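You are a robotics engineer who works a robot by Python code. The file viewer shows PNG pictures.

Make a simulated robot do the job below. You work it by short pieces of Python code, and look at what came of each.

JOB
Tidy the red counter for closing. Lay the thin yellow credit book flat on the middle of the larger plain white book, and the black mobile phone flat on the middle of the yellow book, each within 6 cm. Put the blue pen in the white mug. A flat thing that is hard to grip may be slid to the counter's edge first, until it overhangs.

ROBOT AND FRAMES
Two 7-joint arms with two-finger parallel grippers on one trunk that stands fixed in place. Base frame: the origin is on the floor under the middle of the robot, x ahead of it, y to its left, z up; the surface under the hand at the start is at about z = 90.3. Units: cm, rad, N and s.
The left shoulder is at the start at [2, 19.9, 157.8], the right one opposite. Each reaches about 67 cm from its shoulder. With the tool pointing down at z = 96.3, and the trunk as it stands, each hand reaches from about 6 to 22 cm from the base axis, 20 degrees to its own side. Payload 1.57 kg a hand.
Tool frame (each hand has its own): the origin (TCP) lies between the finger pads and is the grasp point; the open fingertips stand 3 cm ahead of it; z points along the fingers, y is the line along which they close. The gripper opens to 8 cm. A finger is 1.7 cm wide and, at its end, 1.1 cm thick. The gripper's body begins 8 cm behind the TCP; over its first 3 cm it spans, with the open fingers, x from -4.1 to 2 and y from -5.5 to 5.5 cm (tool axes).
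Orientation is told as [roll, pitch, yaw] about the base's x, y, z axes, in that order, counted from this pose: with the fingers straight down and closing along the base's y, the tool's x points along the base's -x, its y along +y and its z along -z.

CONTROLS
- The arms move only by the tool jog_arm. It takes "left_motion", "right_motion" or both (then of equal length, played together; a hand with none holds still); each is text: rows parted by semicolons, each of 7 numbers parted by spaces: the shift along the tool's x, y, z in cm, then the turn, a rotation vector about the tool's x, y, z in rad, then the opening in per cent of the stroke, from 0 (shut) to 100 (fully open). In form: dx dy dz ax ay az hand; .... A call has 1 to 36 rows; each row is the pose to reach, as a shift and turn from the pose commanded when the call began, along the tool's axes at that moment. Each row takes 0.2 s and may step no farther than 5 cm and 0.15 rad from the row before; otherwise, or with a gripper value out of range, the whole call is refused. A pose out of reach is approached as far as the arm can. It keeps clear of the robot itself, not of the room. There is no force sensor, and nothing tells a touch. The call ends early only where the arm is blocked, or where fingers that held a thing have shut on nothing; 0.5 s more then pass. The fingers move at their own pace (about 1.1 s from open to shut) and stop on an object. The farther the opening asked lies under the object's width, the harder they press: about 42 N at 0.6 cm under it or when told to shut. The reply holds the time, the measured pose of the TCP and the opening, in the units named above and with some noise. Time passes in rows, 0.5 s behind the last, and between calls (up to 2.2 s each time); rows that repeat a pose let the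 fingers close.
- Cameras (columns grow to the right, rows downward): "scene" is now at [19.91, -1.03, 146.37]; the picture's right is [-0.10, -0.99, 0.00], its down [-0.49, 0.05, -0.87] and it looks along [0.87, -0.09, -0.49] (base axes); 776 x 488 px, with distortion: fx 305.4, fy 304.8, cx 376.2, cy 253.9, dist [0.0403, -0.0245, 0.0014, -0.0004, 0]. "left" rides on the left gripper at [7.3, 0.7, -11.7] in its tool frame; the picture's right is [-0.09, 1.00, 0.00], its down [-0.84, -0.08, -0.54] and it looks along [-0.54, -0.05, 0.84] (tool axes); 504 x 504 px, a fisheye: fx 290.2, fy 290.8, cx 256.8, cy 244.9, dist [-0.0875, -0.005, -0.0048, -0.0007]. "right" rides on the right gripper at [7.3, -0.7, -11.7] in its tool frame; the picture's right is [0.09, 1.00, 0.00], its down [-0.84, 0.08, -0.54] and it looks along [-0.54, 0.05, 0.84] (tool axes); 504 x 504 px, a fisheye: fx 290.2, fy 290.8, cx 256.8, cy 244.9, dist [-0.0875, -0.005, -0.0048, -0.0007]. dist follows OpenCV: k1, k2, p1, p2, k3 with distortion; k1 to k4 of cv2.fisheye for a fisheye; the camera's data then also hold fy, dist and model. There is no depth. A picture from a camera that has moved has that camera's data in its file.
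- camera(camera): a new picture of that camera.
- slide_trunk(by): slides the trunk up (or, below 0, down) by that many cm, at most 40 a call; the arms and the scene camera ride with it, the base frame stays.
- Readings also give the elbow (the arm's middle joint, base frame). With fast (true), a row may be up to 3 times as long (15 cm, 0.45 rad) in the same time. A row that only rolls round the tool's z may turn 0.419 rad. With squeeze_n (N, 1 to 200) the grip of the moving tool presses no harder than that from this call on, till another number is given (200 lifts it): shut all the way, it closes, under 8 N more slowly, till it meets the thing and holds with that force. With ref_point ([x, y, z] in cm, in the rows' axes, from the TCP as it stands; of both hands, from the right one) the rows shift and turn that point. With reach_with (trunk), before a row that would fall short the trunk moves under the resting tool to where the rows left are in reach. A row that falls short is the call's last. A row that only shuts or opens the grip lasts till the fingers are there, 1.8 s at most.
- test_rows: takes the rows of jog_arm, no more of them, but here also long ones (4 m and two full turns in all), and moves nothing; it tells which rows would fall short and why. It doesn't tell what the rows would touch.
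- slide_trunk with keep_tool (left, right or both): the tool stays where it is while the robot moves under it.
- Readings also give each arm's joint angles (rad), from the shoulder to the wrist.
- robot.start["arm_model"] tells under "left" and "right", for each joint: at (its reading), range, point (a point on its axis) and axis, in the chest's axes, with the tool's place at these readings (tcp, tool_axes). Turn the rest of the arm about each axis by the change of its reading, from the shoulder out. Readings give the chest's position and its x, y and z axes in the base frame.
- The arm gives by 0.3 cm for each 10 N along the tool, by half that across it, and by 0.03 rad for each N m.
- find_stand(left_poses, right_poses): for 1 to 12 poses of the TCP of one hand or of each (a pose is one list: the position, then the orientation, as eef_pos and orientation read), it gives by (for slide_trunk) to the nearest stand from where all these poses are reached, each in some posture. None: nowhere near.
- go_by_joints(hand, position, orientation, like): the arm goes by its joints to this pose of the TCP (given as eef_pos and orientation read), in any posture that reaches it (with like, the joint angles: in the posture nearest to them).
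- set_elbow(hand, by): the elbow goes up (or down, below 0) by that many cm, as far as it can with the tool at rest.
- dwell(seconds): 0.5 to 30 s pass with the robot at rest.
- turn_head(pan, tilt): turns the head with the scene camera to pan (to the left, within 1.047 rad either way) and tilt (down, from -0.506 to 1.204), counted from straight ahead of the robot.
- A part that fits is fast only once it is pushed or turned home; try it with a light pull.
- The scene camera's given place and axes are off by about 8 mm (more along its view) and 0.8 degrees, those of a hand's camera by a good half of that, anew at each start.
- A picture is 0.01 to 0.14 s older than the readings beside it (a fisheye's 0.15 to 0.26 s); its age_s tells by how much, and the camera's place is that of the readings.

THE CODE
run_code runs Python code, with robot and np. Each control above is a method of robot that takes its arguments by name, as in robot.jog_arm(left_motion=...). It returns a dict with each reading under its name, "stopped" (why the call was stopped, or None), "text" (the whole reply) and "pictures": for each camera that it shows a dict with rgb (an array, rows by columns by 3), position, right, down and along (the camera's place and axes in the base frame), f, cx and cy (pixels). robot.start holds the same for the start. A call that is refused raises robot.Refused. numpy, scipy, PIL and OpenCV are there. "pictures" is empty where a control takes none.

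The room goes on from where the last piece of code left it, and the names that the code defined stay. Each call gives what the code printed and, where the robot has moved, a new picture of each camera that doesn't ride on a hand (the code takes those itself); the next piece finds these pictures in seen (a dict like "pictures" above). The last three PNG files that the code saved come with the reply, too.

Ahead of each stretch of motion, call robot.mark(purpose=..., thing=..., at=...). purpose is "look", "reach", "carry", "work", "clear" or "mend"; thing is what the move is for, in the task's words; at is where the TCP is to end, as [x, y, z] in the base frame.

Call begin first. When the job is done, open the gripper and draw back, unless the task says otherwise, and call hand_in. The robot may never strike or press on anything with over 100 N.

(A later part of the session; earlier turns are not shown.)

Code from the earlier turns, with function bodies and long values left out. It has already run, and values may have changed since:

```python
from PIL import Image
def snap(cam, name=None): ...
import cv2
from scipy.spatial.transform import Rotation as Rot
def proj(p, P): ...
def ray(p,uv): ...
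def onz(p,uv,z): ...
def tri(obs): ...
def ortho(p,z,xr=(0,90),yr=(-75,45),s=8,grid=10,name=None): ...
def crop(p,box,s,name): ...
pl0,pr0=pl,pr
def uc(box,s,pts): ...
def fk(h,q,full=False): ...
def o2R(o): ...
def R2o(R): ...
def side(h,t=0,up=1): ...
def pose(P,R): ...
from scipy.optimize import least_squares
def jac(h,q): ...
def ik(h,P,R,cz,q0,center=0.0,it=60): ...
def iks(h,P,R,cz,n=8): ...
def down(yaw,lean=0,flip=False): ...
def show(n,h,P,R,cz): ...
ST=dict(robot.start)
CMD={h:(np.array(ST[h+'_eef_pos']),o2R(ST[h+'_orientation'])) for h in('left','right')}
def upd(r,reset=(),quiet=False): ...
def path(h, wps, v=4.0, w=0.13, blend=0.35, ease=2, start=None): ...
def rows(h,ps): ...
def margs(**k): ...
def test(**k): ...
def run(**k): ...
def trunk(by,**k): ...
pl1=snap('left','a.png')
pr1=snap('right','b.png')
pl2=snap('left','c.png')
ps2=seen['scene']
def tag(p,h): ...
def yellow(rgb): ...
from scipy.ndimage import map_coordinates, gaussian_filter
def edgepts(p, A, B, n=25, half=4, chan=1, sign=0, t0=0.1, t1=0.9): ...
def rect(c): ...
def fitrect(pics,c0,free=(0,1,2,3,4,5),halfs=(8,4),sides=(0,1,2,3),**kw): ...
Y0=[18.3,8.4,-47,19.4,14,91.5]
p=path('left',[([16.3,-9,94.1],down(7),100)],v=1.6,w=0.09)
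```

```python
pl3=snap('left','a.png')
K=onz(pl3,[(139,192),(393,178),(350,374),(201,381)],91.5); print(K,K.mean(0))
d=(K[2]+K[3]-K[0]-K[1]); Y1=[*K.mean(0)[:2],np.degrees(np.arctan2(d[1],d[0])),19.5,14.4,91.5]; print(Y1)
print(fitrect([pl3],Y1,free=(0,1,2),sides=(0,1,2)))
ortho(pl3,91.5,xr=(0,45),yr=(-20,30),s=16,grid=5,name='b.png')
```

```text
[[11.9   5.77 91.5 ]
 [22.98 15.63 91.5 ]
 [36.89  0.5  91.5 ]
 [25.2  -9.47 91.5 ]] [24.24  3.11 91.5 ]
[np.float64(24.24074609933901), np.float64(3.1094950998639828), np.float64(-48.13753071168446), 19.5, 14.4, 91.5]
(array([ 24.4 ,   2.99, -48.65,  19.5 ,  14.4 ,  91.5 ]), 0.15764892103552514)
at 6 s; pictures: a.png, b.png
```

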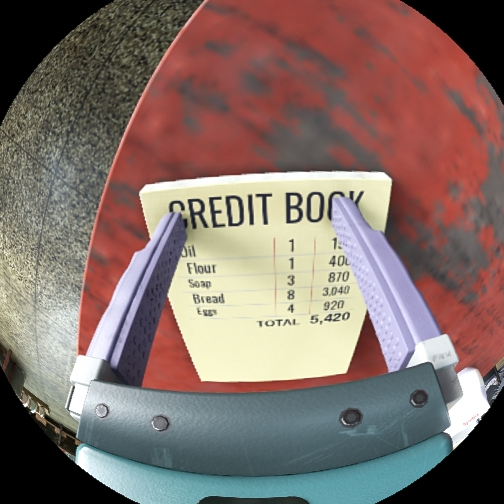

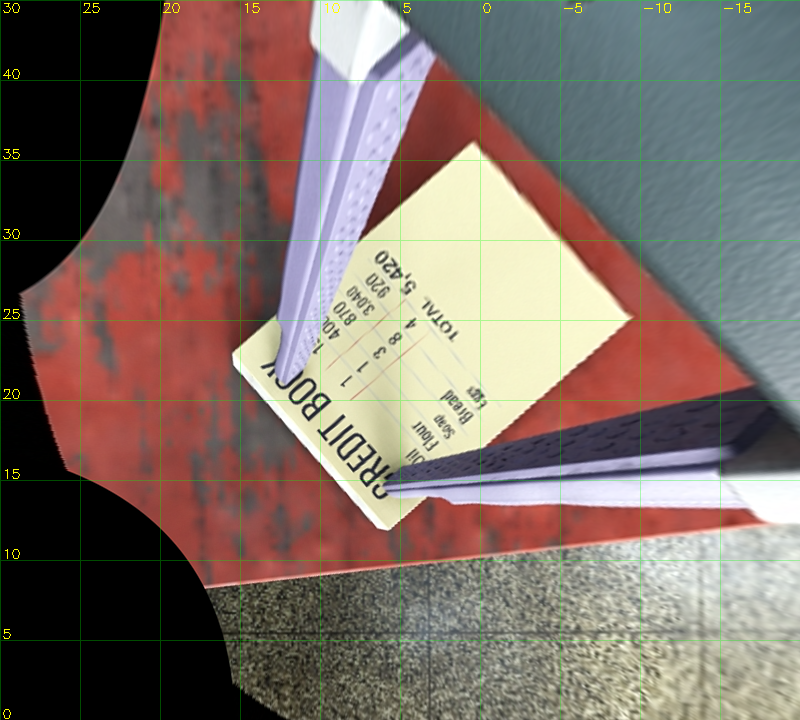

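```python
robot.mark(purpose='mend',thing='thin yellow credit book',at=[24.4,3.0,94.15])
p=path('left',[([18.3,8.6,96.2],down(-47),100),([24.4,3.0,96.2],down(-48.5),100),([24.4,3.0,94.15],down(-48.5),100)],v=2.2,blend=0.45); test(left=p)
run(left=p)
pl4=snap('left','a.png')
print(fitrect([pl4],[24.4,3,-48.6,19.5,14.4,91.5],free=(0,1,2)))
p=path('left',[([16.6,-12,94.15],down(6.5),100)],v=1.6,w=0.09); test(left=p)
```

```text
test {'left': 8} every row is in reach
time_s: 7.9
left_eef_pos: [24.59, 3.06, 94.53]
left_orientation: [-0.001, 0.001, -0.844]
left_width: 8.01
left_joint angles: [0.756, 0.195, -1.669, 1.347, 0.801, -1.203, 0.499]
left_elbow: [18.28, 21.96, 125.3]
right_eef_pos: [27.28, -28.04, 108.21]
right_orientation: [0.001, -0.001, 0.001]
right_width: 7.98
right_joint angles: [0.291, 1.011, -0.56, 1.974, 0.997, -1.597, 0.634]
right_elbow: [8.11, -39.7, 130.03]
left joints allow a turn about the tool's z of: [3.84, -3.316]
trunk travel left (down, up): [-80.3, 43.7]
chest position: [0.05, 0.02, 142.7]
chest axes: [[1.0, 0.0, 0.0], [0.0, 1.0, 0.0004], [0.0, -0.0004, 1.0]]
head pan, tilt: [-0.103, 0.513]
(array([ 24.24,   3.12, -48.62,  19.5 ,  14.4 ,  91.5 ]), 0.3689240566370825)
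test {'left': 13} left hand would fall short: row 11, 12, 13 (row 11: the arm would meet the robot's body; short by 1.8 cm and 0.105 rad; the last pose is in reach with the trunk moved by -25.0 cm; with reach_with the robot looks for a place from which the rows are in reach)
at 8 s; pictures: scene, a.png
```

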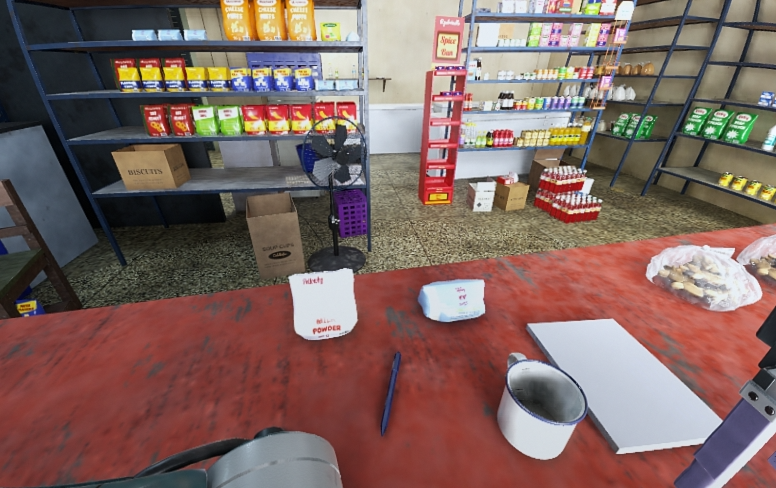

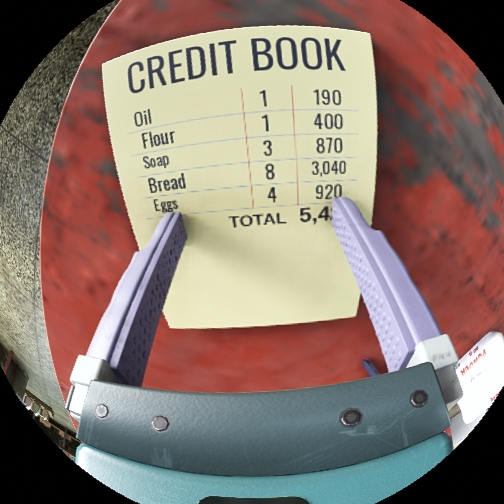

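```python
for y in (-8,-7,-6):
    p=path('left',[([15.3-.11*y,y,94.15],down(8),100)],v=1.6,w=0.09); test(left=p)
show('grip','right',[7,-8,91],side(8,0,1),125);show('pre','right',[1,-9,91],side(8,0,1),125)
```

```text
test {'left': 13} every row is in reach
test {'left': 13} every row is in reach
test {'left': 13} every row is in reach
grip 125
     0.49 [-0.64  0.41 -1.25  1.4   0.91  1.52  0.65] [-11.04 -27.05 106.08]
     0.46 [-0.61  0.41 -1.3   1.4  -2.2  -1.55 -2.51] [-10.49 -27.21 105.77]
     0.02 [-1.13 -0.27 -0.04  1.4   2.76 -1.27 -1.62] [-17.69 -13.47 112.74]
pre 125
     0.32 [-0.76  0.34 -1.21  1.18  0.79  1.68  0.77] [-13.51 -25.49 107.47]
     0.27 [-0.7   0.36 -1.33  1.18 -2.27 -1.73 -2.42] [-12.55 -25.83 106.77]
     0.01 [-1.15 -0.27  0.06  1.18  2.73 -1.53 -1.61] [-17.97 -13.67 113.09]
at 8 s; pictures: scene
```

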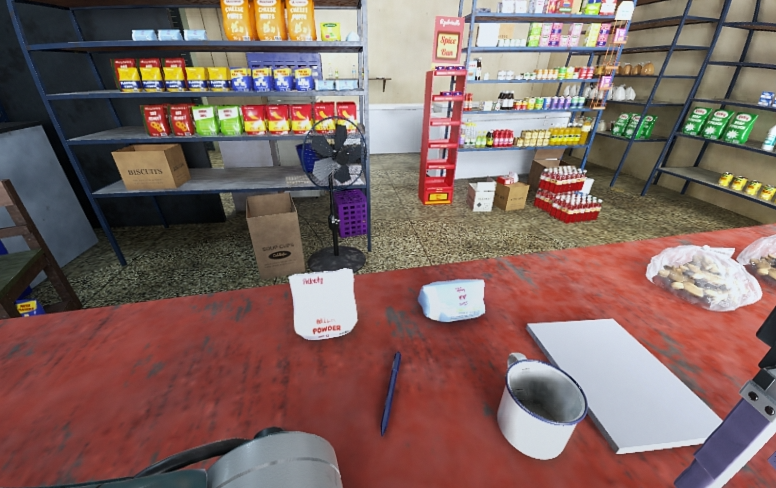

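```python
robot.mark(purpose='work',thing='thin yellow credit book',at=[16.1,-7.5,94.15])
p=path('left',[([16.1,-7.5,94.15],down(8),100)],v=1.6,w=0.085)
run(left=p)
pl5=snap('left','a.png')
ortho(pl5,91.5,xr=(0,40),yr=(-30,15),s=16,grid=5,name='b.png')
```

```text
time_s: 11.2
left_eef_pos: [16.25, -7.44, 94.49]
left_orientation: [0.0, -0.008, 0.132]
left_width: 7.95
left_joint angles: [0.456, -0.164, -1.541, 1.178, 0.454, -1.377, 1.578]
left_elbow: [12.24, 13.31, 121.96]
right_eef_pos: [27.33, -28.03, 108.23]
right_orientation: [0.001, -0.001, 0.001]
right_width: 7.98
right_joint angles: [0.291, 1.011, -0.56, 1.974, 0.997, -1.597, 0.634]
right_elbow: [8.11, -39.7, 130.03]
left joints allow a turn about the tool's z of: [2.793, -1.571]
trunk travel left (down, up): [-80.3, 43.7]
chest position: [0.08, 0.02, 142.72]
chest axes: [[1.0, 0.0, 0.0006], [0.0, 1.0, 0.0003], [-0.0006, -0.0003, 1.0]]
head pan, tilt: [-0.103, 0.513]
at 11 s; pictures: scene, a.png, b.png
```

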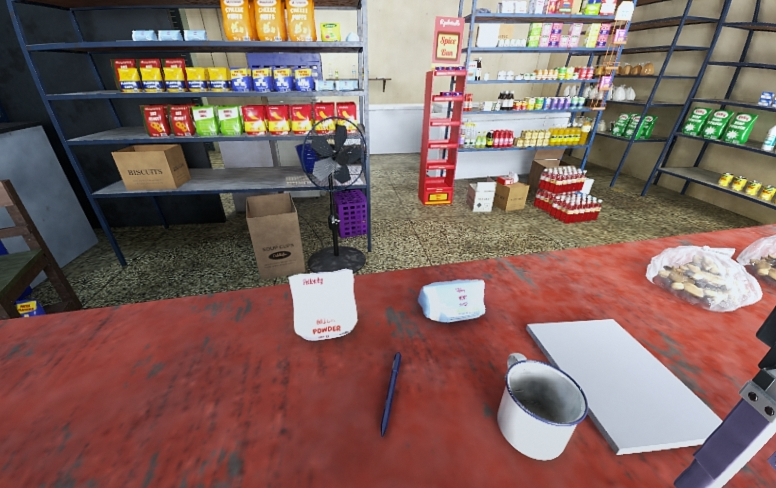

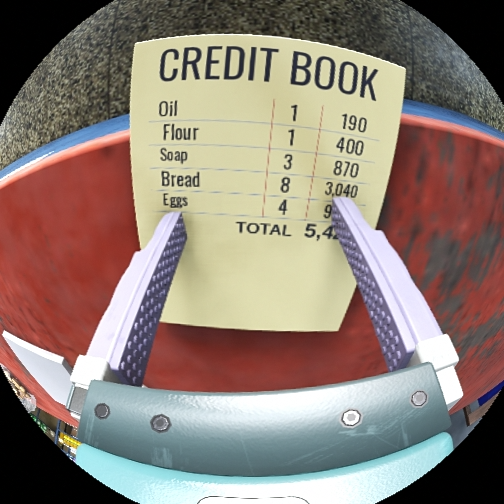

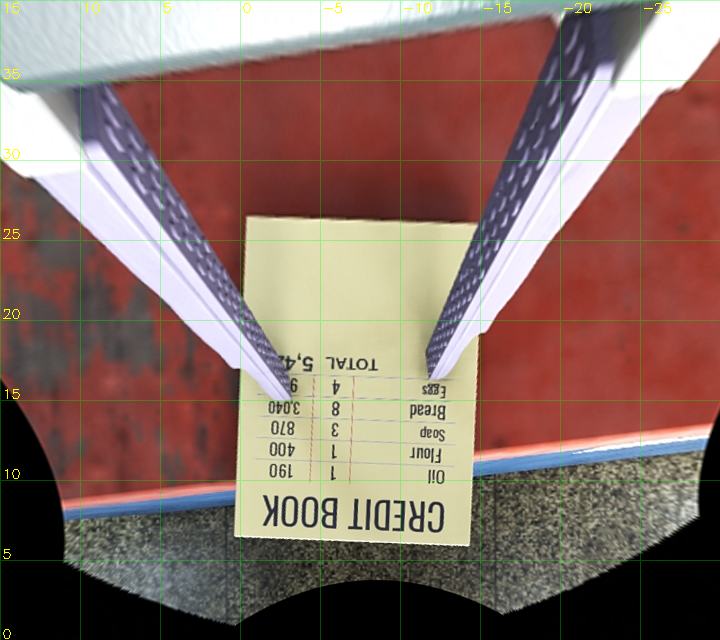

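```python
Y2,e=fitrect([pl5],[16.2,-7.3,-2.2,19.5,14.4,91.5],free=(0,1,2,3,4)); print(Y2,e)
pL=path('left',[([16.1,-7.5,98.5],down(8),100),([19,8,108],down(-5),100),([25,24,122],down(-20),100)],v=3.2)
pR=path('right',[([0,-7.3,108.6],side(0,0,1),60)],w=0.125)
test(left=pL,right=pR)
```

```text
[16.22 -7.37 -2.31 20.1  14.79 91.5 ] 0.12992113845024789
test {'left': 17, 'right': 19} left hand would fall short: row 7, 8, 9, 10, 11, 12, 13, 14, 15, 16, 17, 18, 19 (row 7: the arm would meet the robot's body; short by 1.6 cm and 0.017 rad; another posture of the arm reaches the last pose; with reach_with the robot looks for a place from which the rows are in reach)
right hand would fall short: row 12, 13, 14, 15, 16, 17, 18, 19 (row 12: joint 7 at its end (1 is at the shoulder); short by 1.2 cm and 0.087 rad; another posture of the arm reaches the last pose; with reach_with the robot looks for a place from which the rows are in reach)
at 11 s; pictures: scene
```

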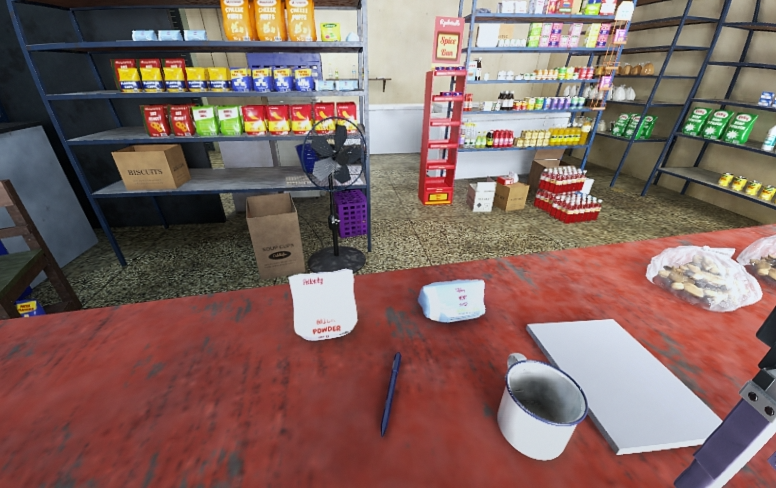

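```python
pL=path('left',[([16.1,-7.5,98.0],down(8),100),([20,14,102],down(-5),100),([26,26,121],down(-15),100)],v=3.4,blend=0.5)
pR=path('right',[([0,-7.3,108.6],side(0,0,-1),60)],w=0.125)
test(left=pL); test(right=pR); test(left=pL,right=pR)
```

```text
test {'left': 17} every row is in reach
test {'right': 19} right hand would fall short: row 6, 7, 8, 9, 10, 11 (row 6: joint 4 at its end (1 is at the shoulder); short by 1.7 cm and 0.105 rad; another posture of the arm reaches the last pose; with reach_with the robot looks for a place from which the rows are in reach)
test {'left': 17, 'right': 19} right hand would fall short: row 6, 7, 8, 9, 10, 11 (row 6: joint 4 at its end (1 is at the shoulder); short by 1.7 cm and 0.105 rad; another posture of the arm reaches the last pose; with reach_with the robot looks for a place from which the rows are in reach)
at 11 s; pictures: scene
```

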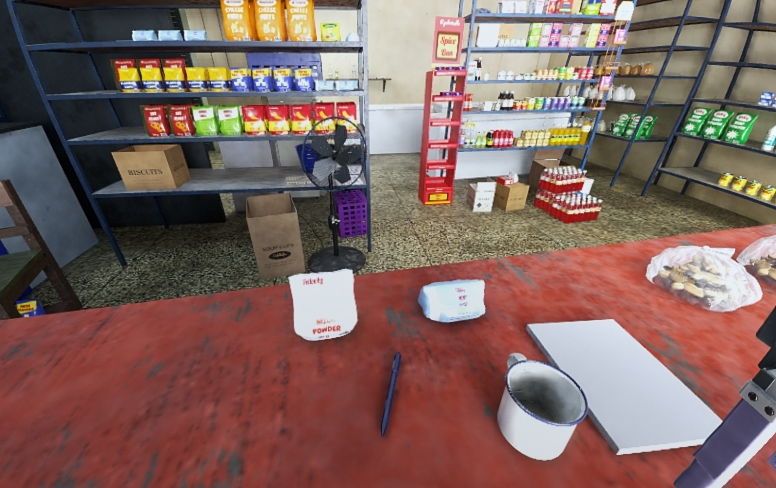

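```python
def slerp(Ra,Rb,u): return Ra@Rot.from_rotvec(Rot.from_matrix(Ra.T@Rb).as_rotvec()*u).as_matrix()
Rg=side(0,0,-1)
pR=path('right',[([17,-23,102],slerp(CMD['right'][1],Rg,0.45),80),([0,-7.3,108.6],Rg,60)],w=0.125,blend=0.5)
test(left=pL,right=pR)
def sim(h,ps,cz=None,step=2):
    q=np.array(ST[h+'_joint angles']); cz=cz or ST['chest position'][2]
    for i,(P,R,o) in enumerate(ps):
        q,e,el=ik(h,P,R,cz,q)
        if i%step==0 or i==len(ps)-1: print(i,P,'wr',P-21*R[:,2],'q',q,round(e,1),'el',el)
sim('right',pR)
```

```text
test {'left': 17, 'right': 19} every row is in reach
0 [ 26.82 -27.91 108.16] wr [ 26.3  -27.39 129.15] q [ 0.27  1.02 -0.57  2.03  0.96 -1.59  0.65] 0.0 el [  7.74 -39.59 130.13]
2 [ 24.59 -26.79 106.76] wr [ 21.4  -24.03 127.33] q [ 0.14  1.05 -0.67  2.23  0.66 -1.54  0.75] 0.0 el [  5.95 -39.82 129.82]
4 [ 21.9  -25.45 105.08] wr [ 15.31 -20.53 124.4 ] q [ 0.01  1.01 -0.86  2.35  0.2  -1.55  0.82] 0.0 el [  3.86 -39.16 128.42]
6 [ 19.07 -23.79 103.87] wr [  9.06 -17.45 121.2 ] q [-0.11  0.93 -1.09  2.34 -0.3  -1.6   0.83] 0.0 el [  1.42 -37.65 126.49]
8 [ 15.99 -21.62 103.47] wr [  2.74 -14.64 118.19] q [-0.21  0.81 -1.3   2.23 -0.76 -1.66  0.83] 0.0 el [ -1.07 -35.56 124.71]
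10 [ 12.66 -18.91 103.88] wr [ -3.46 -12.15 115.52] q [-0.28  0.68 -1.47  2.03 -1.13 -1.74  0.81] 0.0 el [ -3.33 -33.   123.25]
12 [  9.09 -15.7  105.07] wr [ -9.34  -9.98 113.36] q [-0.34  0.54 -1.61  1.78 -1.41 -1.84  0.77] 0.0 el [ -5.39 -30.   122.17]
14 [  5.45 -12.34 106.48] wr [-14.6   -8.43 111.33] q [-0.4   0.4  -1.7   1.5  -1.62 -1.94  0.71] 0.0 el [ -7.25 -26.74 121.58]
16 [  1.82  -8.98 107.89] wr [-19.08  -7.54 109.44] q [-0.48  0.25 -1.73  1.17 -1.81 -2.01  0.66] 0.0 el [ -9.3  -23.27 121.74]
18 [  0.   -7.3 108.6] wr [-21.   -7.3 108.6] q [-0.55  0.17 -1.66  0.98 -1.95 -2.01  0.65] 0.0 el [-10.77 -21.43 122.38]
at 11 s; pictures: scene
```

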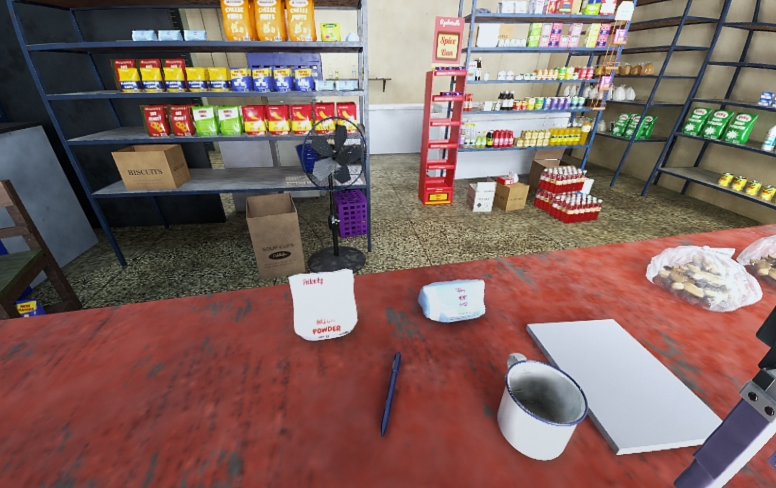

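```python
robot.mark(purpose='reach',thing='thin yellow credit book',at=[0,-7.3,90.9])
run(left=pL,right=pR)
upd(robot.turn_head(pan=-0.75,tilt=1.1),quiet=True)
pl6=snap('left','a.png'); pr6=snap('right','b.png')
```

```text
time_s: 15.6
left_eef_pos: [26.02, 26.07, 121.05]
left_orientation: [0.005, -0.006, -0.259]
left_width: 7.99
left_joint angles: [1.063, 1.271, -1.031, 2.246, 1.484, -1.696, 0.668]
left_elbow: [10.71, 42.29, 139.2]
right_eef_pos: [-0.01, -7.24, 108.36]
right_orientation: [-1.566, 0.001, 1.572]
right_width: 4.8
right_joint angles: [-0.686, 0.159, -1.374, 0.97, -2.178, -1.881, 0.731]
right_elbow: [-12.91, -21.48, 123.8]
left joints allow a turn about the tool's z of: [3.665, -2.269]
right joints allow a turn about the tool's z of: [2.269, -4.014]
trunk travel left (down, up): [-80.3, 43.7]
chest position: [-0.04, 0.07, 142.75]
chest axes: [[1.0, 0.0, 0.0], [0.0, 1.0, 0.0], [0.0, 0.0, 1.0]]
head pan, tilt: [-0.103, 0.513]
at 17 s; pictures: scene, a.png, b.png
```

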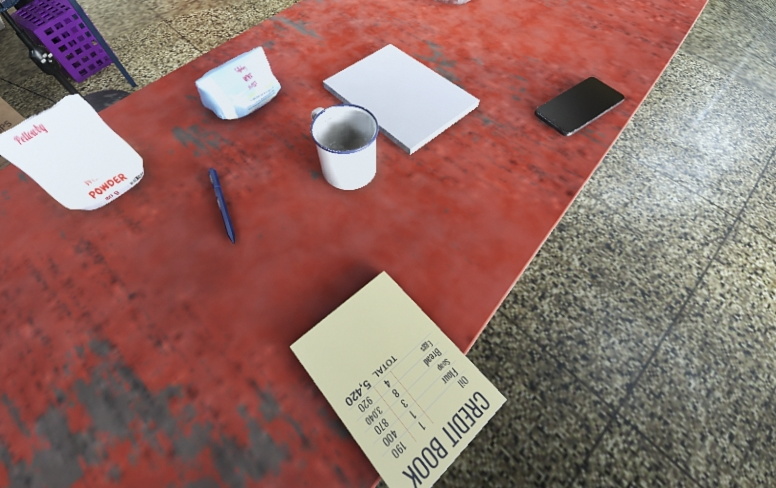

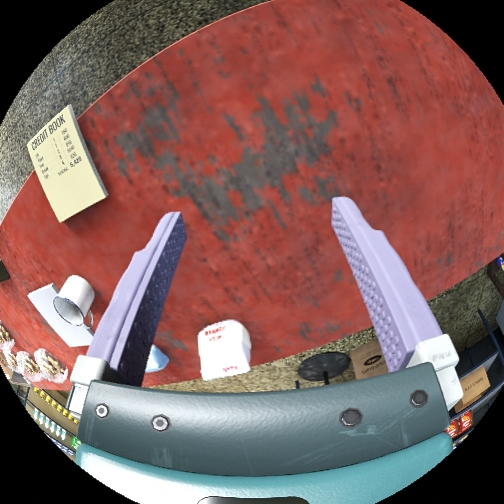

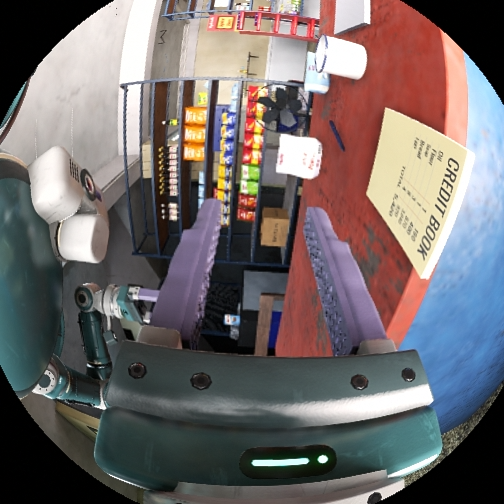

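```python
ps6=seen['scene']
for p_ in (ps6,pl6,pr6): print(fitrect([p_],[16.2,-7.3,-2.2,19.5,14.4,91.5],free=(0,1,2),halfs=(12,6,4)))
robot.mark(purpose='reach',thing='thin yellow credit book',at=[0,-7.3,90.9])
trunk(-17.5)
pr7=snap('right','b.png')
```

```text
(array([16.16, -8.31, -2.29, 19.5 , 14.4 , 91.5 ]), 0.11454257934794039)
(array([15.81, -8.59, -2.22, 19.5 , 14.4 , 91.5 ]), 0.1707411194487401)
(array([15.12, -7.23, -2.8 , 19.5 , 14.4 , 91.5 ]), 0.2652088588235014)
time_s: 19.9
left_eef_pos: [26.01, 26.09, 103.55]
left_orientation: [0.005, -0.006, -0.259]
left_width: 7.99
left_joint angles: [1.07, 1.272, -1.04, 2.244, 1.484, -1.695, 0.668]
left_elbow: [10.55, 42.19, 122.17]
right_eef_pos: [-0.1, -7.31, 90.94]
right_orientation: [-1.566, 0.0, 1.569]
right_width: 4.8
right_joint angles: [-0.686, 0.155, -1.372, 0.962, -2.18, -1.885, 0.735]
right_elbow: [-12.61, -20.96, 106.37]
trunk travel left (down, up): [-62.8, 61.2]
chest position: [0.07, -0.03, 125.24]
chest axes: [[1.0, 0.0, 0.0], [0.0, 1.0, 0.0], [0.0, 0.0, 1.0]]
head pan, tilt: [-0.752, 1.1]
at 20 s; pictures: scene, b.png
```

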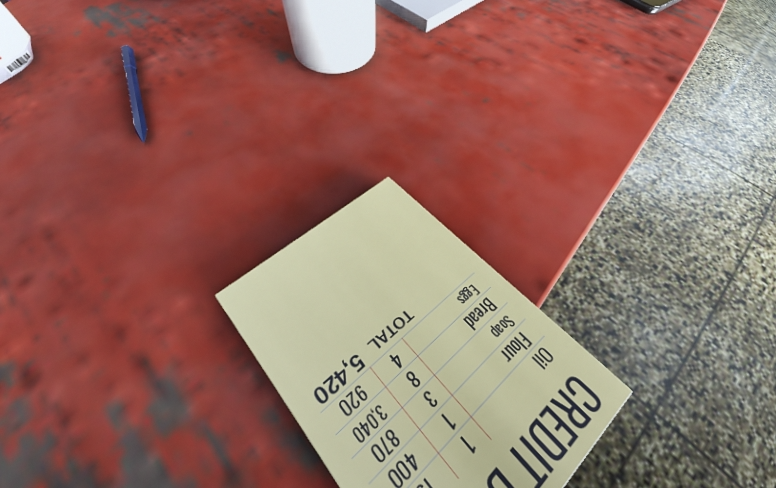

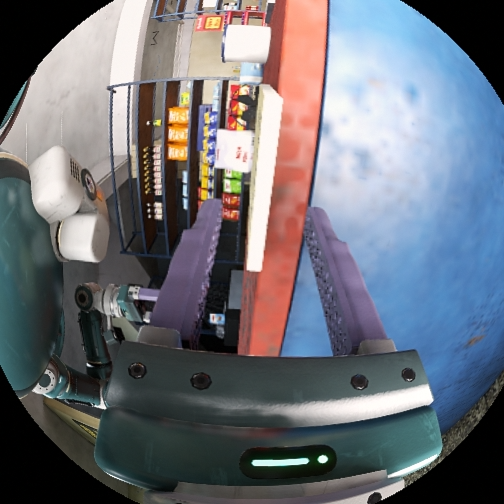

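```python
ps7=seen['scene']
print(fitrect([ps7],[16.2,-7.8,-2.2,19.5,14.4,91.5],free=(0,1,2),halfs=(12,6,4)))
print(proj(pr7,[[6.5,0.1,91.5],[6.5,0.1,90.3],[6.1,-14.2,91.5],[6.1,-14.2,90.3]]))
Rg=side(-2,0,-1)
robot.mark(purpose='reach',thing='thin yellow credit book',at=[6.3,-7.2,90.95])
p=path('right',[([6.3,-7.2,90.95],Rg,45)],v=1.8)
run(right=p+[(p[-1][0],Rg,0)])
pr8=snap('right','b.png')
```

```text
(array([16.02, -8.1 , -2.29, 19.5 , 14.4 , 91.5 ]), 0.1962317644765241)
[[240.75 273.94]
 [255.38 275.01]
 [257.28  91.04]
 [276.78  92.99]]
time_s: 22.1
left_eef_pos: [26.1, 26.12, 103.53]
left_orientation: [0.005, -0.006, -0.259]
left_width: 7.99
left_joint angles: [1.068, 1.272, -1.042, 2.244, 1.482, -1.693, 0.667]
left_elbow: [10.55, 42.19, 122.17]
right_eef_pos: [6.41, -7.17, 90.92]
right_orientation: [-1.573, 0.0, 1.536]
right_width: 1.13
right_joint angles: [-0.597, 0.234, -1.323, 1.234, -2.129, -1.71, 0.614]
right_elbow: [-10.99, -23.18, 105.01]
right joints allow a turn about the tool's z of: [2.443, -4.014]
trunk travel left (down, up): [-62.8, 61.2]
chest position: [0.07, -0.03, 125.24]
chest axes: [[1.0, 0.0, 0.0], [0.0, 1.0, 0.0], [0.0, 0.0, 1.0]]
head pan, tilt: [-0.752, 1.1]
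at 22 s; pictures: scene, b.png
```

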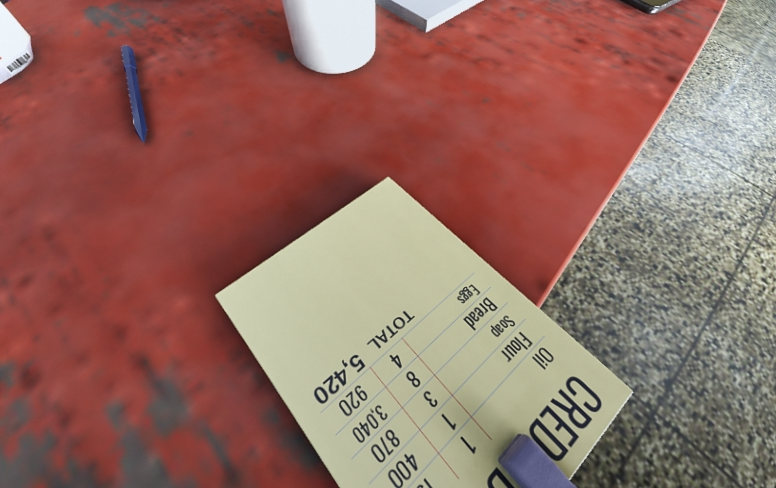

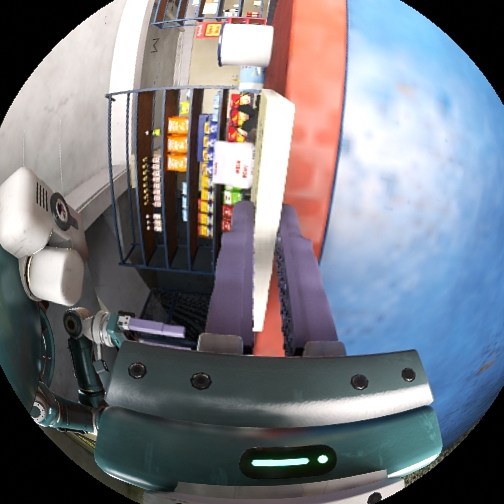

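```python
PICS=[('left',p) for p in(pl0,pl1,pl2,pl3,pl4,pl5,pl6)]+[('right',p) for p in(pr0,pr1)]+[('scene',p) for p in(ps2,ps6,ps7)]
XR=(5,80);YR=(-80,50);SS=8
def prep(p):
    im=ortho(p,90.3,XR,YR,SS,grid=0).astype(np.float32)
    red=((im[...,0]>1.35*im[...,1])&(im[...,0]>1.35*im[...,2])).astype(np.uint8)
    dark=((im.max(-1)<130)&(im.min(-1)>35)&(im[...,0]>=im[...,2]-2)).astype(np.uint8)
    xs=np.arange(XR[1],XR[0],-1/SS)[:,None]; ys=np.arange(YR[1],YR[0],-1/SS)[None]
    o=p['position']; near=np.hypot(xs-o[0],ys-o[1])<1.7*(o[2]-90.3)
    m=cv2.morphologyEx((red|dark),cv2.MORPH_CLOSE,np.ones((3,3)))&(xs>11.5-.11*ys)&near
    g=np.log(im[...,0]+10); g=cv2.GaussianBlur(g,(0,0),1.5)-cv2.GaussianBlur(g,(0,0),7)
    return g,cv2.erode(m.astype(np.uint8),np.ones((49,49)))
def matches(PICS):
    G=[prep(p) for _,p in PICS]; M=[]
    for i in range(len(G)):
        for j in range(i+1,len(G)):
            m=G[i][1]&G[j][1]; a=[];b=[]
            for r in range(50,m.shape[0]-50,20):
                for c in range(50,m.shape[1]-50,20):
                    if not m[r,c]: continue
                    T=G[i][0][r-18:r+19,c-18:c+19]
                    if T.std()<0.015: continue
                    S=cv2.matchTemplate(G[j][0][r-42:r+43,c-42:c+43],T,cv2.TM_CCOEFF_NORMED); y,x=np.unravel_index(S.argmax(),S.shape)
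                    if S[y,x]<0.8 or min(x,y)<1 or max(x,y)>47: continue
                    dx=(S[y,x-1]-S[y,x+1])/2/(S[y,x-1]-2*S[y,x]+S[y,x+1]); dy=(S[y-1,x]-S[y+1,x])/2/(S[y-1,x]-2*S[y,x]+S[y+1,x])
                    a.append([XR[1]-r/SS,YR[1]-c/SS,90.3]); b.append([XR[1]-(r+y+dy-24)/SS,YR[1]-(c+x+dx-24)/SS,90.3])
            if a: M.append((i,j,proj(PICS[i][1],a),proj(PICS[j][1],b)))
    return M
def corr(p,x):
    R=np.stack([p['right'],p['down'],p['along']],1); q=dict(p); q['position']=np.array(p['position'])+R@x[:3]
    R=R@Rot.from_rotvec(np.radians(x[3:6])).as_matrix(); q['right'],q['down'],q['along']=R.T; return q
IDX={'left':0,'right':6,'scene':12}
def bundle(PICS):
    M=matches(PICS); print(sum(len(m[2]) for m in M),'matches')
    sig=np.r_[[.3]*3,[.3]*3,[.3]*3,[.3]*3,[.5,.5,.8],[.5]*3]
    def res(x):
        Q=[corr(p,x[IDX[n]:IDX[n]+6]) for n,p in PICS]
        for k,q in enumerate(Q): q['position']=q['position']+x[18+3*k:21+3*k]
        r=np.concatenate([((onz(Q[i],a,90.3)-onz(Q[j],b,90.3))[:,:2]/0.12).ravel() for i,j,a,b in M])
        return np.r_[np.sign(r)*np.sqrt(np.log1p(r*r)),x[:18]/sig,x[18:]/0.06]
    s=least_squares(res,np.zeros(18+3*len(PICS))); print(np.median(np.abs(s.fun))*.12); print(s.x[:18].reshape(3,6)); print(np.sqrt(np.diag(np.linalg.inv(s.jac.T@s.jac)))[:18].reshape(3,6))
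    return {n:s.x[i:i+6] for n,i in IDX.items()}
CAL=bundle(PICS)
L_=lambda p:corr(p,CAL['left']); R_=lambda p:corr(p,CAL['right']); S_=lambda p:corr(p,CAL['scene'])
for q in (S_(ps6),S_(ps7),L_(pl5),L_(pl6)): print('Y',fitrect([q],[16.2,-7.3,-2.2,19.5,14.4,91.5],free=(0,1,2,3,4),halfs=(8,4)))
ims=[ortho(q,92,xr=(30,65),yr=(-55,-15),s=12,grid=5) for q in(R_(pr0),S_(ps2),S_(ps6),L_(pl0))]
Image.fromarray(np.vstack([np.hstack(ims[:2]),np.hstack(ims[2:])])).save('a.png')
```

```text
2404 matches
0.02414770673576874
[[-0.04 -0.26  0.84  0.06  0.19  0.56]
 [-0.25  0.01 -0.43 -0.17  0.17  0.23]
 [-0.41  0.67 -0.58 -0.58 -0.09  0.49]]
[[0.06 0.05 0.05 0.02 0.03 0.04]
 [0.09 0.07 0.07 0.03 0.03 0.05]
 [0.07 0.06 0.05 0.03 0.03 0.04]]
Y (array([15.94, -7.3 , -2.7 , 19.01, 14.  , 91.5 ]), 0.06381632815232927)
Y (array([15.93, -7.33, -2.73, 18.95, 13.95, 91.5 ]), 0.06671412697641564)
Y (array([16.01, -7.33, -2.66, 18.91, 13.93, 91.5 ]), 0.11199433769512604)
Y (array([15.94, -7.35, -2.68, 19.  , 14.01, 91.5 ]), 0.05328535984171754)
at 22 s; pictures: a.png
```

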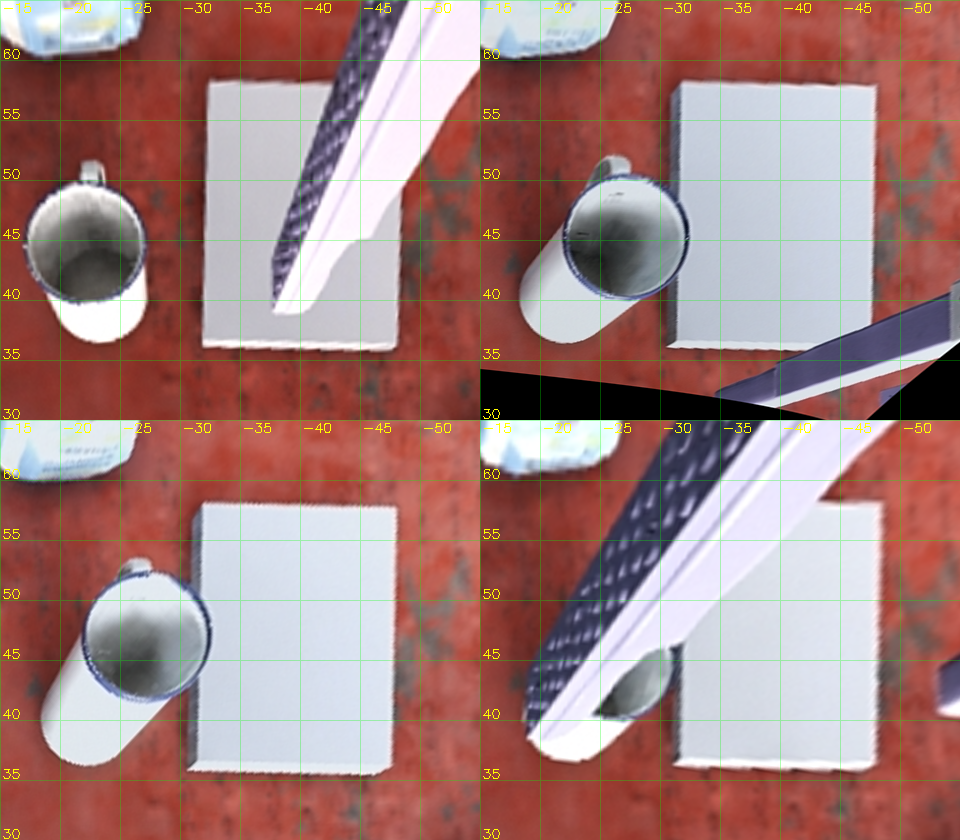

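```python
W,e=fitrect([S_(ps6),S_(ps2),R_(pr0),R_(pr1)],[47.25,-39.95,-1.1,21.3,16.2,92.0],halfs=(3,2),chan=2); print(W,e)
crop(ps7,(360,0,520,50),6,'b.png')
print(onz(S_(ps7),[(425.5,32)],90.3), [ (h,proj(S_(ps7),onz(S_(ps7),[(425.5,32)],90.3)+[0,0,h])) for h in(1.5,1.7,2.0)])
def circ(c,n=60):
    a=np.linspace(0,2*np.pi,n,endpoint=False); return np.c_[c[0]+c[3]*np.cos(a),c[1]+c[3]*np.sin(a),np.full(n,c[2])]
from scipy.optimize import minimize
def rimfit(pics,c0):
    G=[gaussian_filter((p['rgb'][...,2].astype(float)-p['rgb'][...,1]),1.2) for p in pics]
    f=lambda c:-sum(map_coordinates(g,proj(p,circ(c))[:,::-1].T,order=1).mean() for p,g in zip(pics,G))
    return min((minimize(f,np.array(c0)+[0,0,dz,0],method='Nelder-Mead',options={'initial_simplex':np.array(c0)+[0,0,dz,0]+np.r_[np.zeros((1,4)),np.eye(4)*.3]}) for dz in(-.7,0,.7)),key=lambda s:s.fun).x
MUG=rimfit([S_(ps6),S_(ps2),R_(pr0),R_(pr1)],[41,-23,99.3,4.1]); print('mug',MUG)
PH,e=fitrect([R_(pr0),R_(pr1),S_(ps6)],[24.5,-60,-97.4,15,7.1,91.1],free=(0,1,2,3,4),halfs=(5,3),chan=0); print('phone',PH,e)
th=10; Rp=side(-0.5,th,-1)
Pp=np.array([47.25+9.5+0.3,-40.15,92.1])-Rp@np.array([-0.07,0.6,19.1]); print(Pp)
pc=path('right',[([6.6,-7.5,95.5],Rg,0),([13,-38,98.5],side(-1,4,-1),0),(Pp+[0,0,2.2],Rp,0)],v=3.2,blend=0.42,ease=3)
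test(right=pc)
bk=np.array([[x,0,z] for x in(-7,7) for z in np.linspace(0,19,10)]+[[x,0,19] for x in np.linspace(-7,7,8)])
print('mug gap',min(np.linalg.norm((P+bk@R.T)[:,:2]-MUG[:2],axis=1).min() for P,R,o in pc)-4.3)
sim('right',pc,step=3)
```

```text
[ 47.58 -40.09  -1.09  21.74  16.37  91.6 ] 0.17554916473648402
[[ 36.87 -31.91  90.3 ]] [(1.5, array([[427.57,  15.73]])), (1.7, array([[427.85,  13.46]])), (2.0, array([[428.29,  10.  ]]))]
mug [ 41.09 -22.98  98.19   4.28]
phone [ 24.56 -59.89 -98.02  15.39   6.99  91.1 ] 0.2959866769538817
[ 38.34 -40.06  96.01]
test {'right': 23} every row is in reach
mug gap 4.468632551110896
0 [ 6.35 -7.25 91.71] wr [-14.64  -6.52  91.71] q [-0.61  0.26 -1.33  1.3  -2.13 -1.69  0.58] 0.0 el [-11.11 -23.66 105.41]
3 [  7.23 -10.51  95.8 ] wr [-13.76  -9.82  95.94] q [-0.67  0.48 -1.33  1.67 -2.14 -1.64  0.45] 0.0 el [-11.46 -28.75 107.36]
6 [  9.11 -19.47  96.68] wr [-11.87 -18.88  97.25] q [-0.7   0.84 -1.26  1.89 -2.03 -1.66  0.58] 0.0 el [ -8.85 -36.03 111.07]
9 [ 11.01 -28.42  97.56] wr [ -9.96 -27.93  98.56] q [-0.72  1.17 -1.2   1.94 -1.88 -1.74  0.82] 0.0 el [ -4.98 -40.94 115.89]
12 [ 14.75 -35.28  98.19] wr [ -6.19 -34.89  99.72] q [-0.69  1.41 -1.15  1.92 -1.71 -1.72  1.07] 0.0 el [ -1.16 -43.11 119.75]
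15 [ 21.62 -38.6   98.39] wr [  0.74 -38.3  100.6 ] q [-0.57  1.55 -1.04  1.92 -1.55 -1.51  1.21] 0.0 el [  1.57 -43.75 122.14]
18 [ 30.71 -39.44  98.3 ] wr [  9.92 -39.2  101.29] q [-0.38  1.52 -0.85  1.86 -1.42 -1.11  1.21] 0.0 el [  2.48 -43.7  121.75]
21 [ 37.58 -39.99  98.22] wr [ 16.89 -39.81 101.8 ] q [-0.17  1.38 -0.72  1.71 -1.4  -0.74  1.16] 0.0 el [  2.88 -43.05 118.76]
22 [ 38.34 -40.06  98.21] wr [ 17.66 -39.88 101.85] q [-0.14  1.36 -0.71  1.69 -1.4  -0.69  1.16] 0.0 el [  3.02 -42.92 118.32]
at 22 s; pictures: scene, b.png
```

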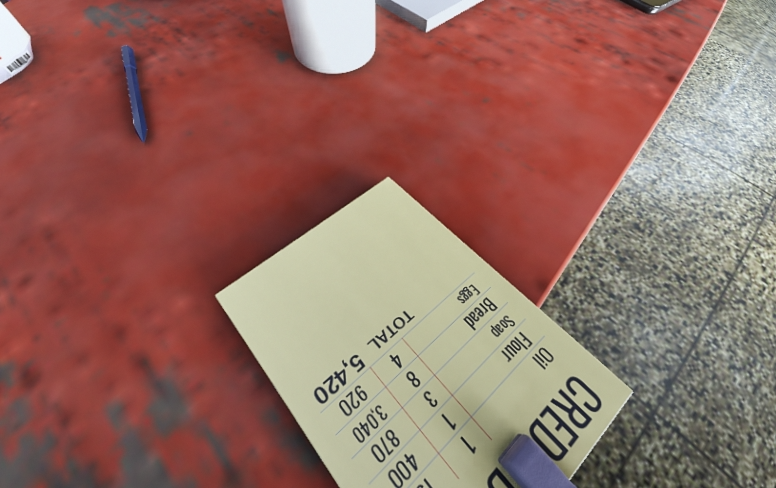

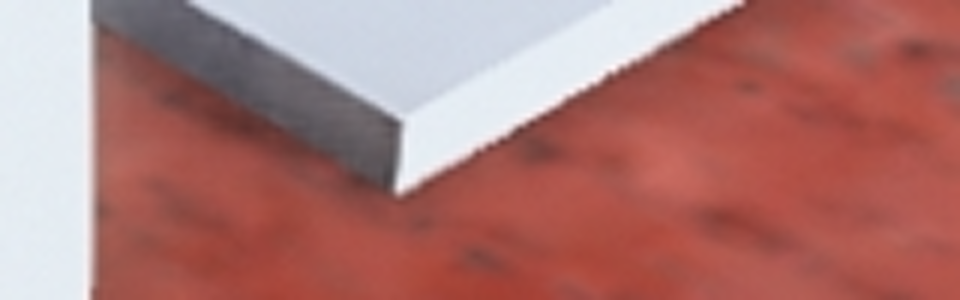

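```python
WC=np.array([47.7,-40.2,91.5])
th=12; Rp=side(-0.5,th,-1)
Pp=np.array([WC[0]+9.5+0.2,WC[1]-0.18,91.5])-Rp@np.array([0.0,0.6,19.1]); print(Pp)
pc=path('right',[([6.6,-7.5,95.5],Rg,0),([13,-38,98.5],side(-1,4,-1),0),(Pp+[0,0,2.0],Rp,0)],v=3.2,blend=0.42,ease=3)
robot.mark(purpose='carry',thing='thin yellow credit book',at=[float(x) for x in Pp])
upd(robot.turn_head(pan=-1.0,tilt=0.6),quiet=True)
ps8=snap('scene','a.png')
print(fitrect([S_(ps8)],[47.7,-40.2,-1.1,21.9,16.4,91.5],free=(0,1,2),halfs=(3,2),chan=2,sides=(0,1)))
```

```text
[ 38.84 -40.22  96.06]
(array([ 47.76, -40.27,  -1.25,  21.9 ,  16.4 ,  91.5 ]), 0.06456749220143551)
at 23 s; pictures: scene, a.png
```

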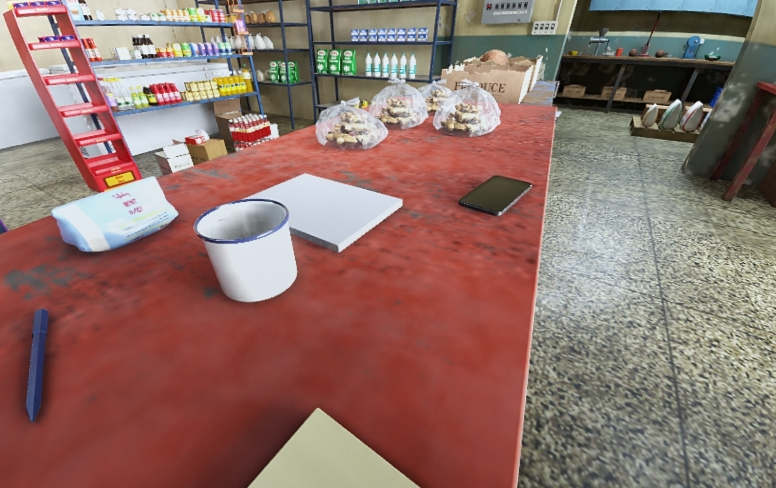

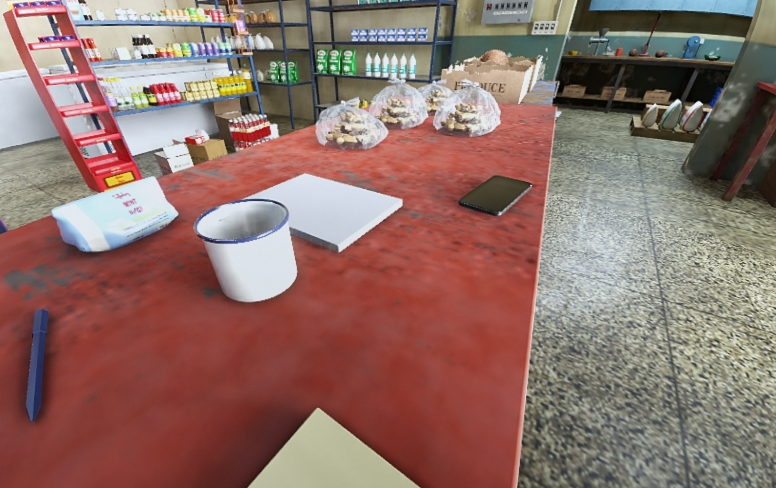

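```python
run(right=pc)
pr9=snap('right','b.png')
```

```text
time_s: 28.4
left_eef_pos: [26.09, 26.14, 103.53]
left_orientation: [0.005, -0.006, -0.259]
left_width: 7.99
left_joint angles: [1.068, 1.272, -1.042, 2.244, 1.482, -1.693, 0.667]
left_elbow: [10.55, 42.19, 122.17]
right_eef_pos: [38.77, -40.2, 98.05]
right_orientation: [-1.36, -0.002, 1.565]
right_width: 1.13
right_joint angles: [-0.133, 1.365, -0.691, 1.689, -1.37, -0.63, 1.136]
right_elbow: [3.07, -42.69, 118.55]
right joints allow a turn about the tool's z of: [1.92, -4.189]
trunk travel left (down, up): [-62.8, 61.2]
chest position: [0.06, -0.02, 125.24]
chest axes: [[1.0, 0.0, -0.0001], [0.0, 1.0, 0.0002], [0.0001, -0.0002, 1.0]]
head pan, tilt: [-0.998, 0.6]
at 28 s; pictures: scene, b.png
```

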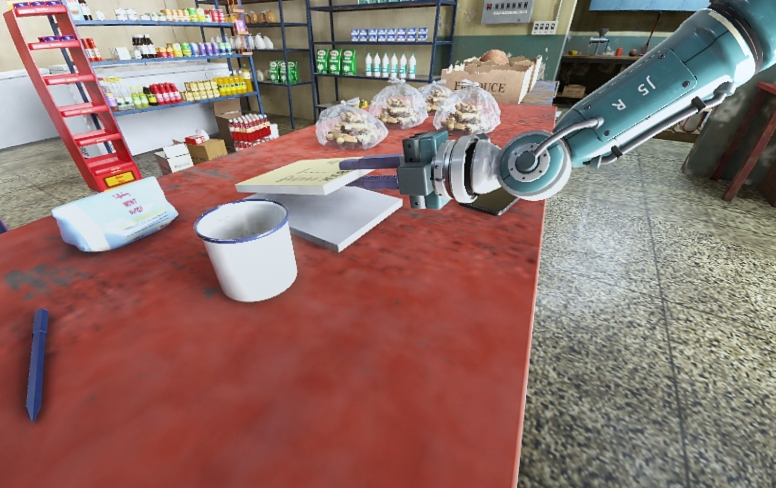

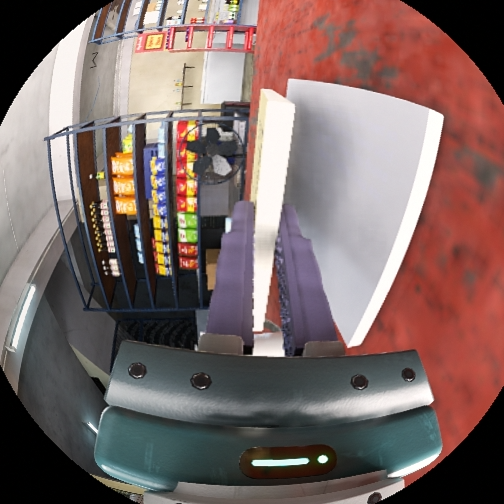

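```python
p=path('right',[(Pp,Rp,0)],v=1.0,ease=1)
run(right=p+[(Pp,Rp,48)])
snap('right','a.png')
def byQ(x,z,t,w=3.84):
    R=side(-0.5,t,-1); return (np.array([x,-40.22,z])-R@np.array([0,w/2+1.1,3]),R,w/8*100)
pw=path('right',[byQ(40.1,91.95,35),byQ(36.6,91.85,37)],v=0.9,w=0.09,ease=1)
test(right=pw); print(pw[-1][0])
```

```text
time_s: 29.6
left_eef_pos: [26.09, 26.13, 103.52]
left_orientation: [0.005, -0.006, -0.259]
left_width: 7.99
left_joint angles: [1.068, 1.272, -1.042, 2.244, 1.482, -1.693, 0.667]
left_elbow: [10.55, 42.19, 122.17]
right_eef_pos: [38.91, -40.16, 96.21]
right_orientation: [-1.36, -0.002, 1.567]
right_width: 3.86
right_joint angles: [-0.105, 1.278, -0.709, 1.599, -1.471, -0.611, 1.183]
right_elbow: [3.11, -42.1, 116.49]
right joints allow a turn about the tool's z of: [1.745, -4.189]
trunk travel left (down, up): [-62.8, 61.2]
chest position: [0.07, -0.02, 125.24]
chest axes: [[1.0, 0.0, 0.0], [0.0, 1.0, 0.0001], [0.0, -0.0001, 1.0]]
head pan, tilt: [-0.998, 0.6]
test {'right': 10} every row is in reach
[ 36.02 -40.21  96.07]
at 30 s; pictures: scene, a.png
```

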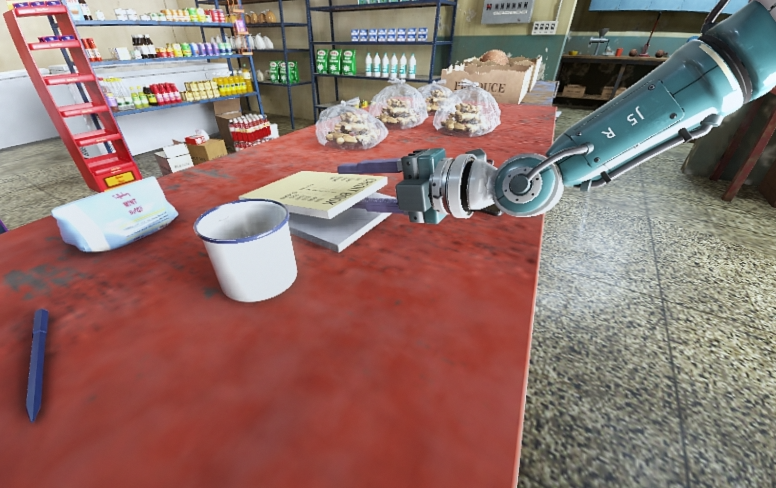

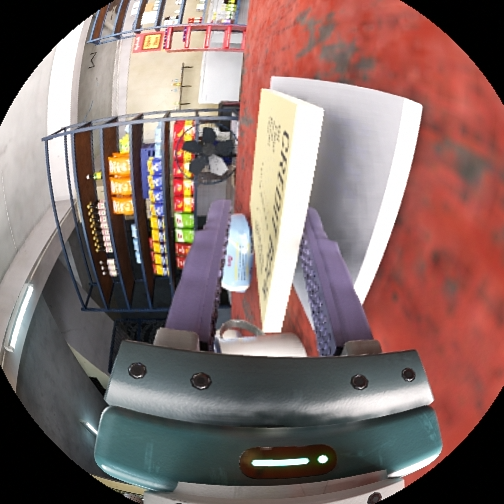

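```python
robot.mark(purpose='clear',thing='thin yellow credit book',at=[float(x) for x in pw[-1][0]])
run(right=pw)
pr10=snap('right','a.png')
```

```text
time_s: 32.0
left_eef_pos: [26.1, 26.12, 103.52]
left_orientation: [0.005, -0.006, -0.259]
left_width: 7.99
left_joint angles: [1.068, 1.272, -1.042, 2.244, 1.482, -1.693, 0.667]
left_elbow: [10.55, 42.19, 122.17]
right_eef_pos: [36.0, -40.12, 96.11]
right_orientation: [-0.928, 0.001, 1.565]
right_width: 3.85
right_joint angles: [0.126, 1.604, -0.909, 1.888, -0.447, -0.332, 0.45]
right_elbow: [3.57, -44.1, 124.26]
right joints allow a turn about the tool's z of: [2.618, -3.491]
trunk travel left (down, up): [-62.8, 61.2]
chest position: [0.07, -0.03, 125.24]
chest axes: [[1.0, 0.0, 0.0], [0.0, 1.0, 0.0], [0.0, 0.0, 1.0]]
head pan, tilt: [-0.998, 0.6]
at 32 s; pictures: scene, a.png
```

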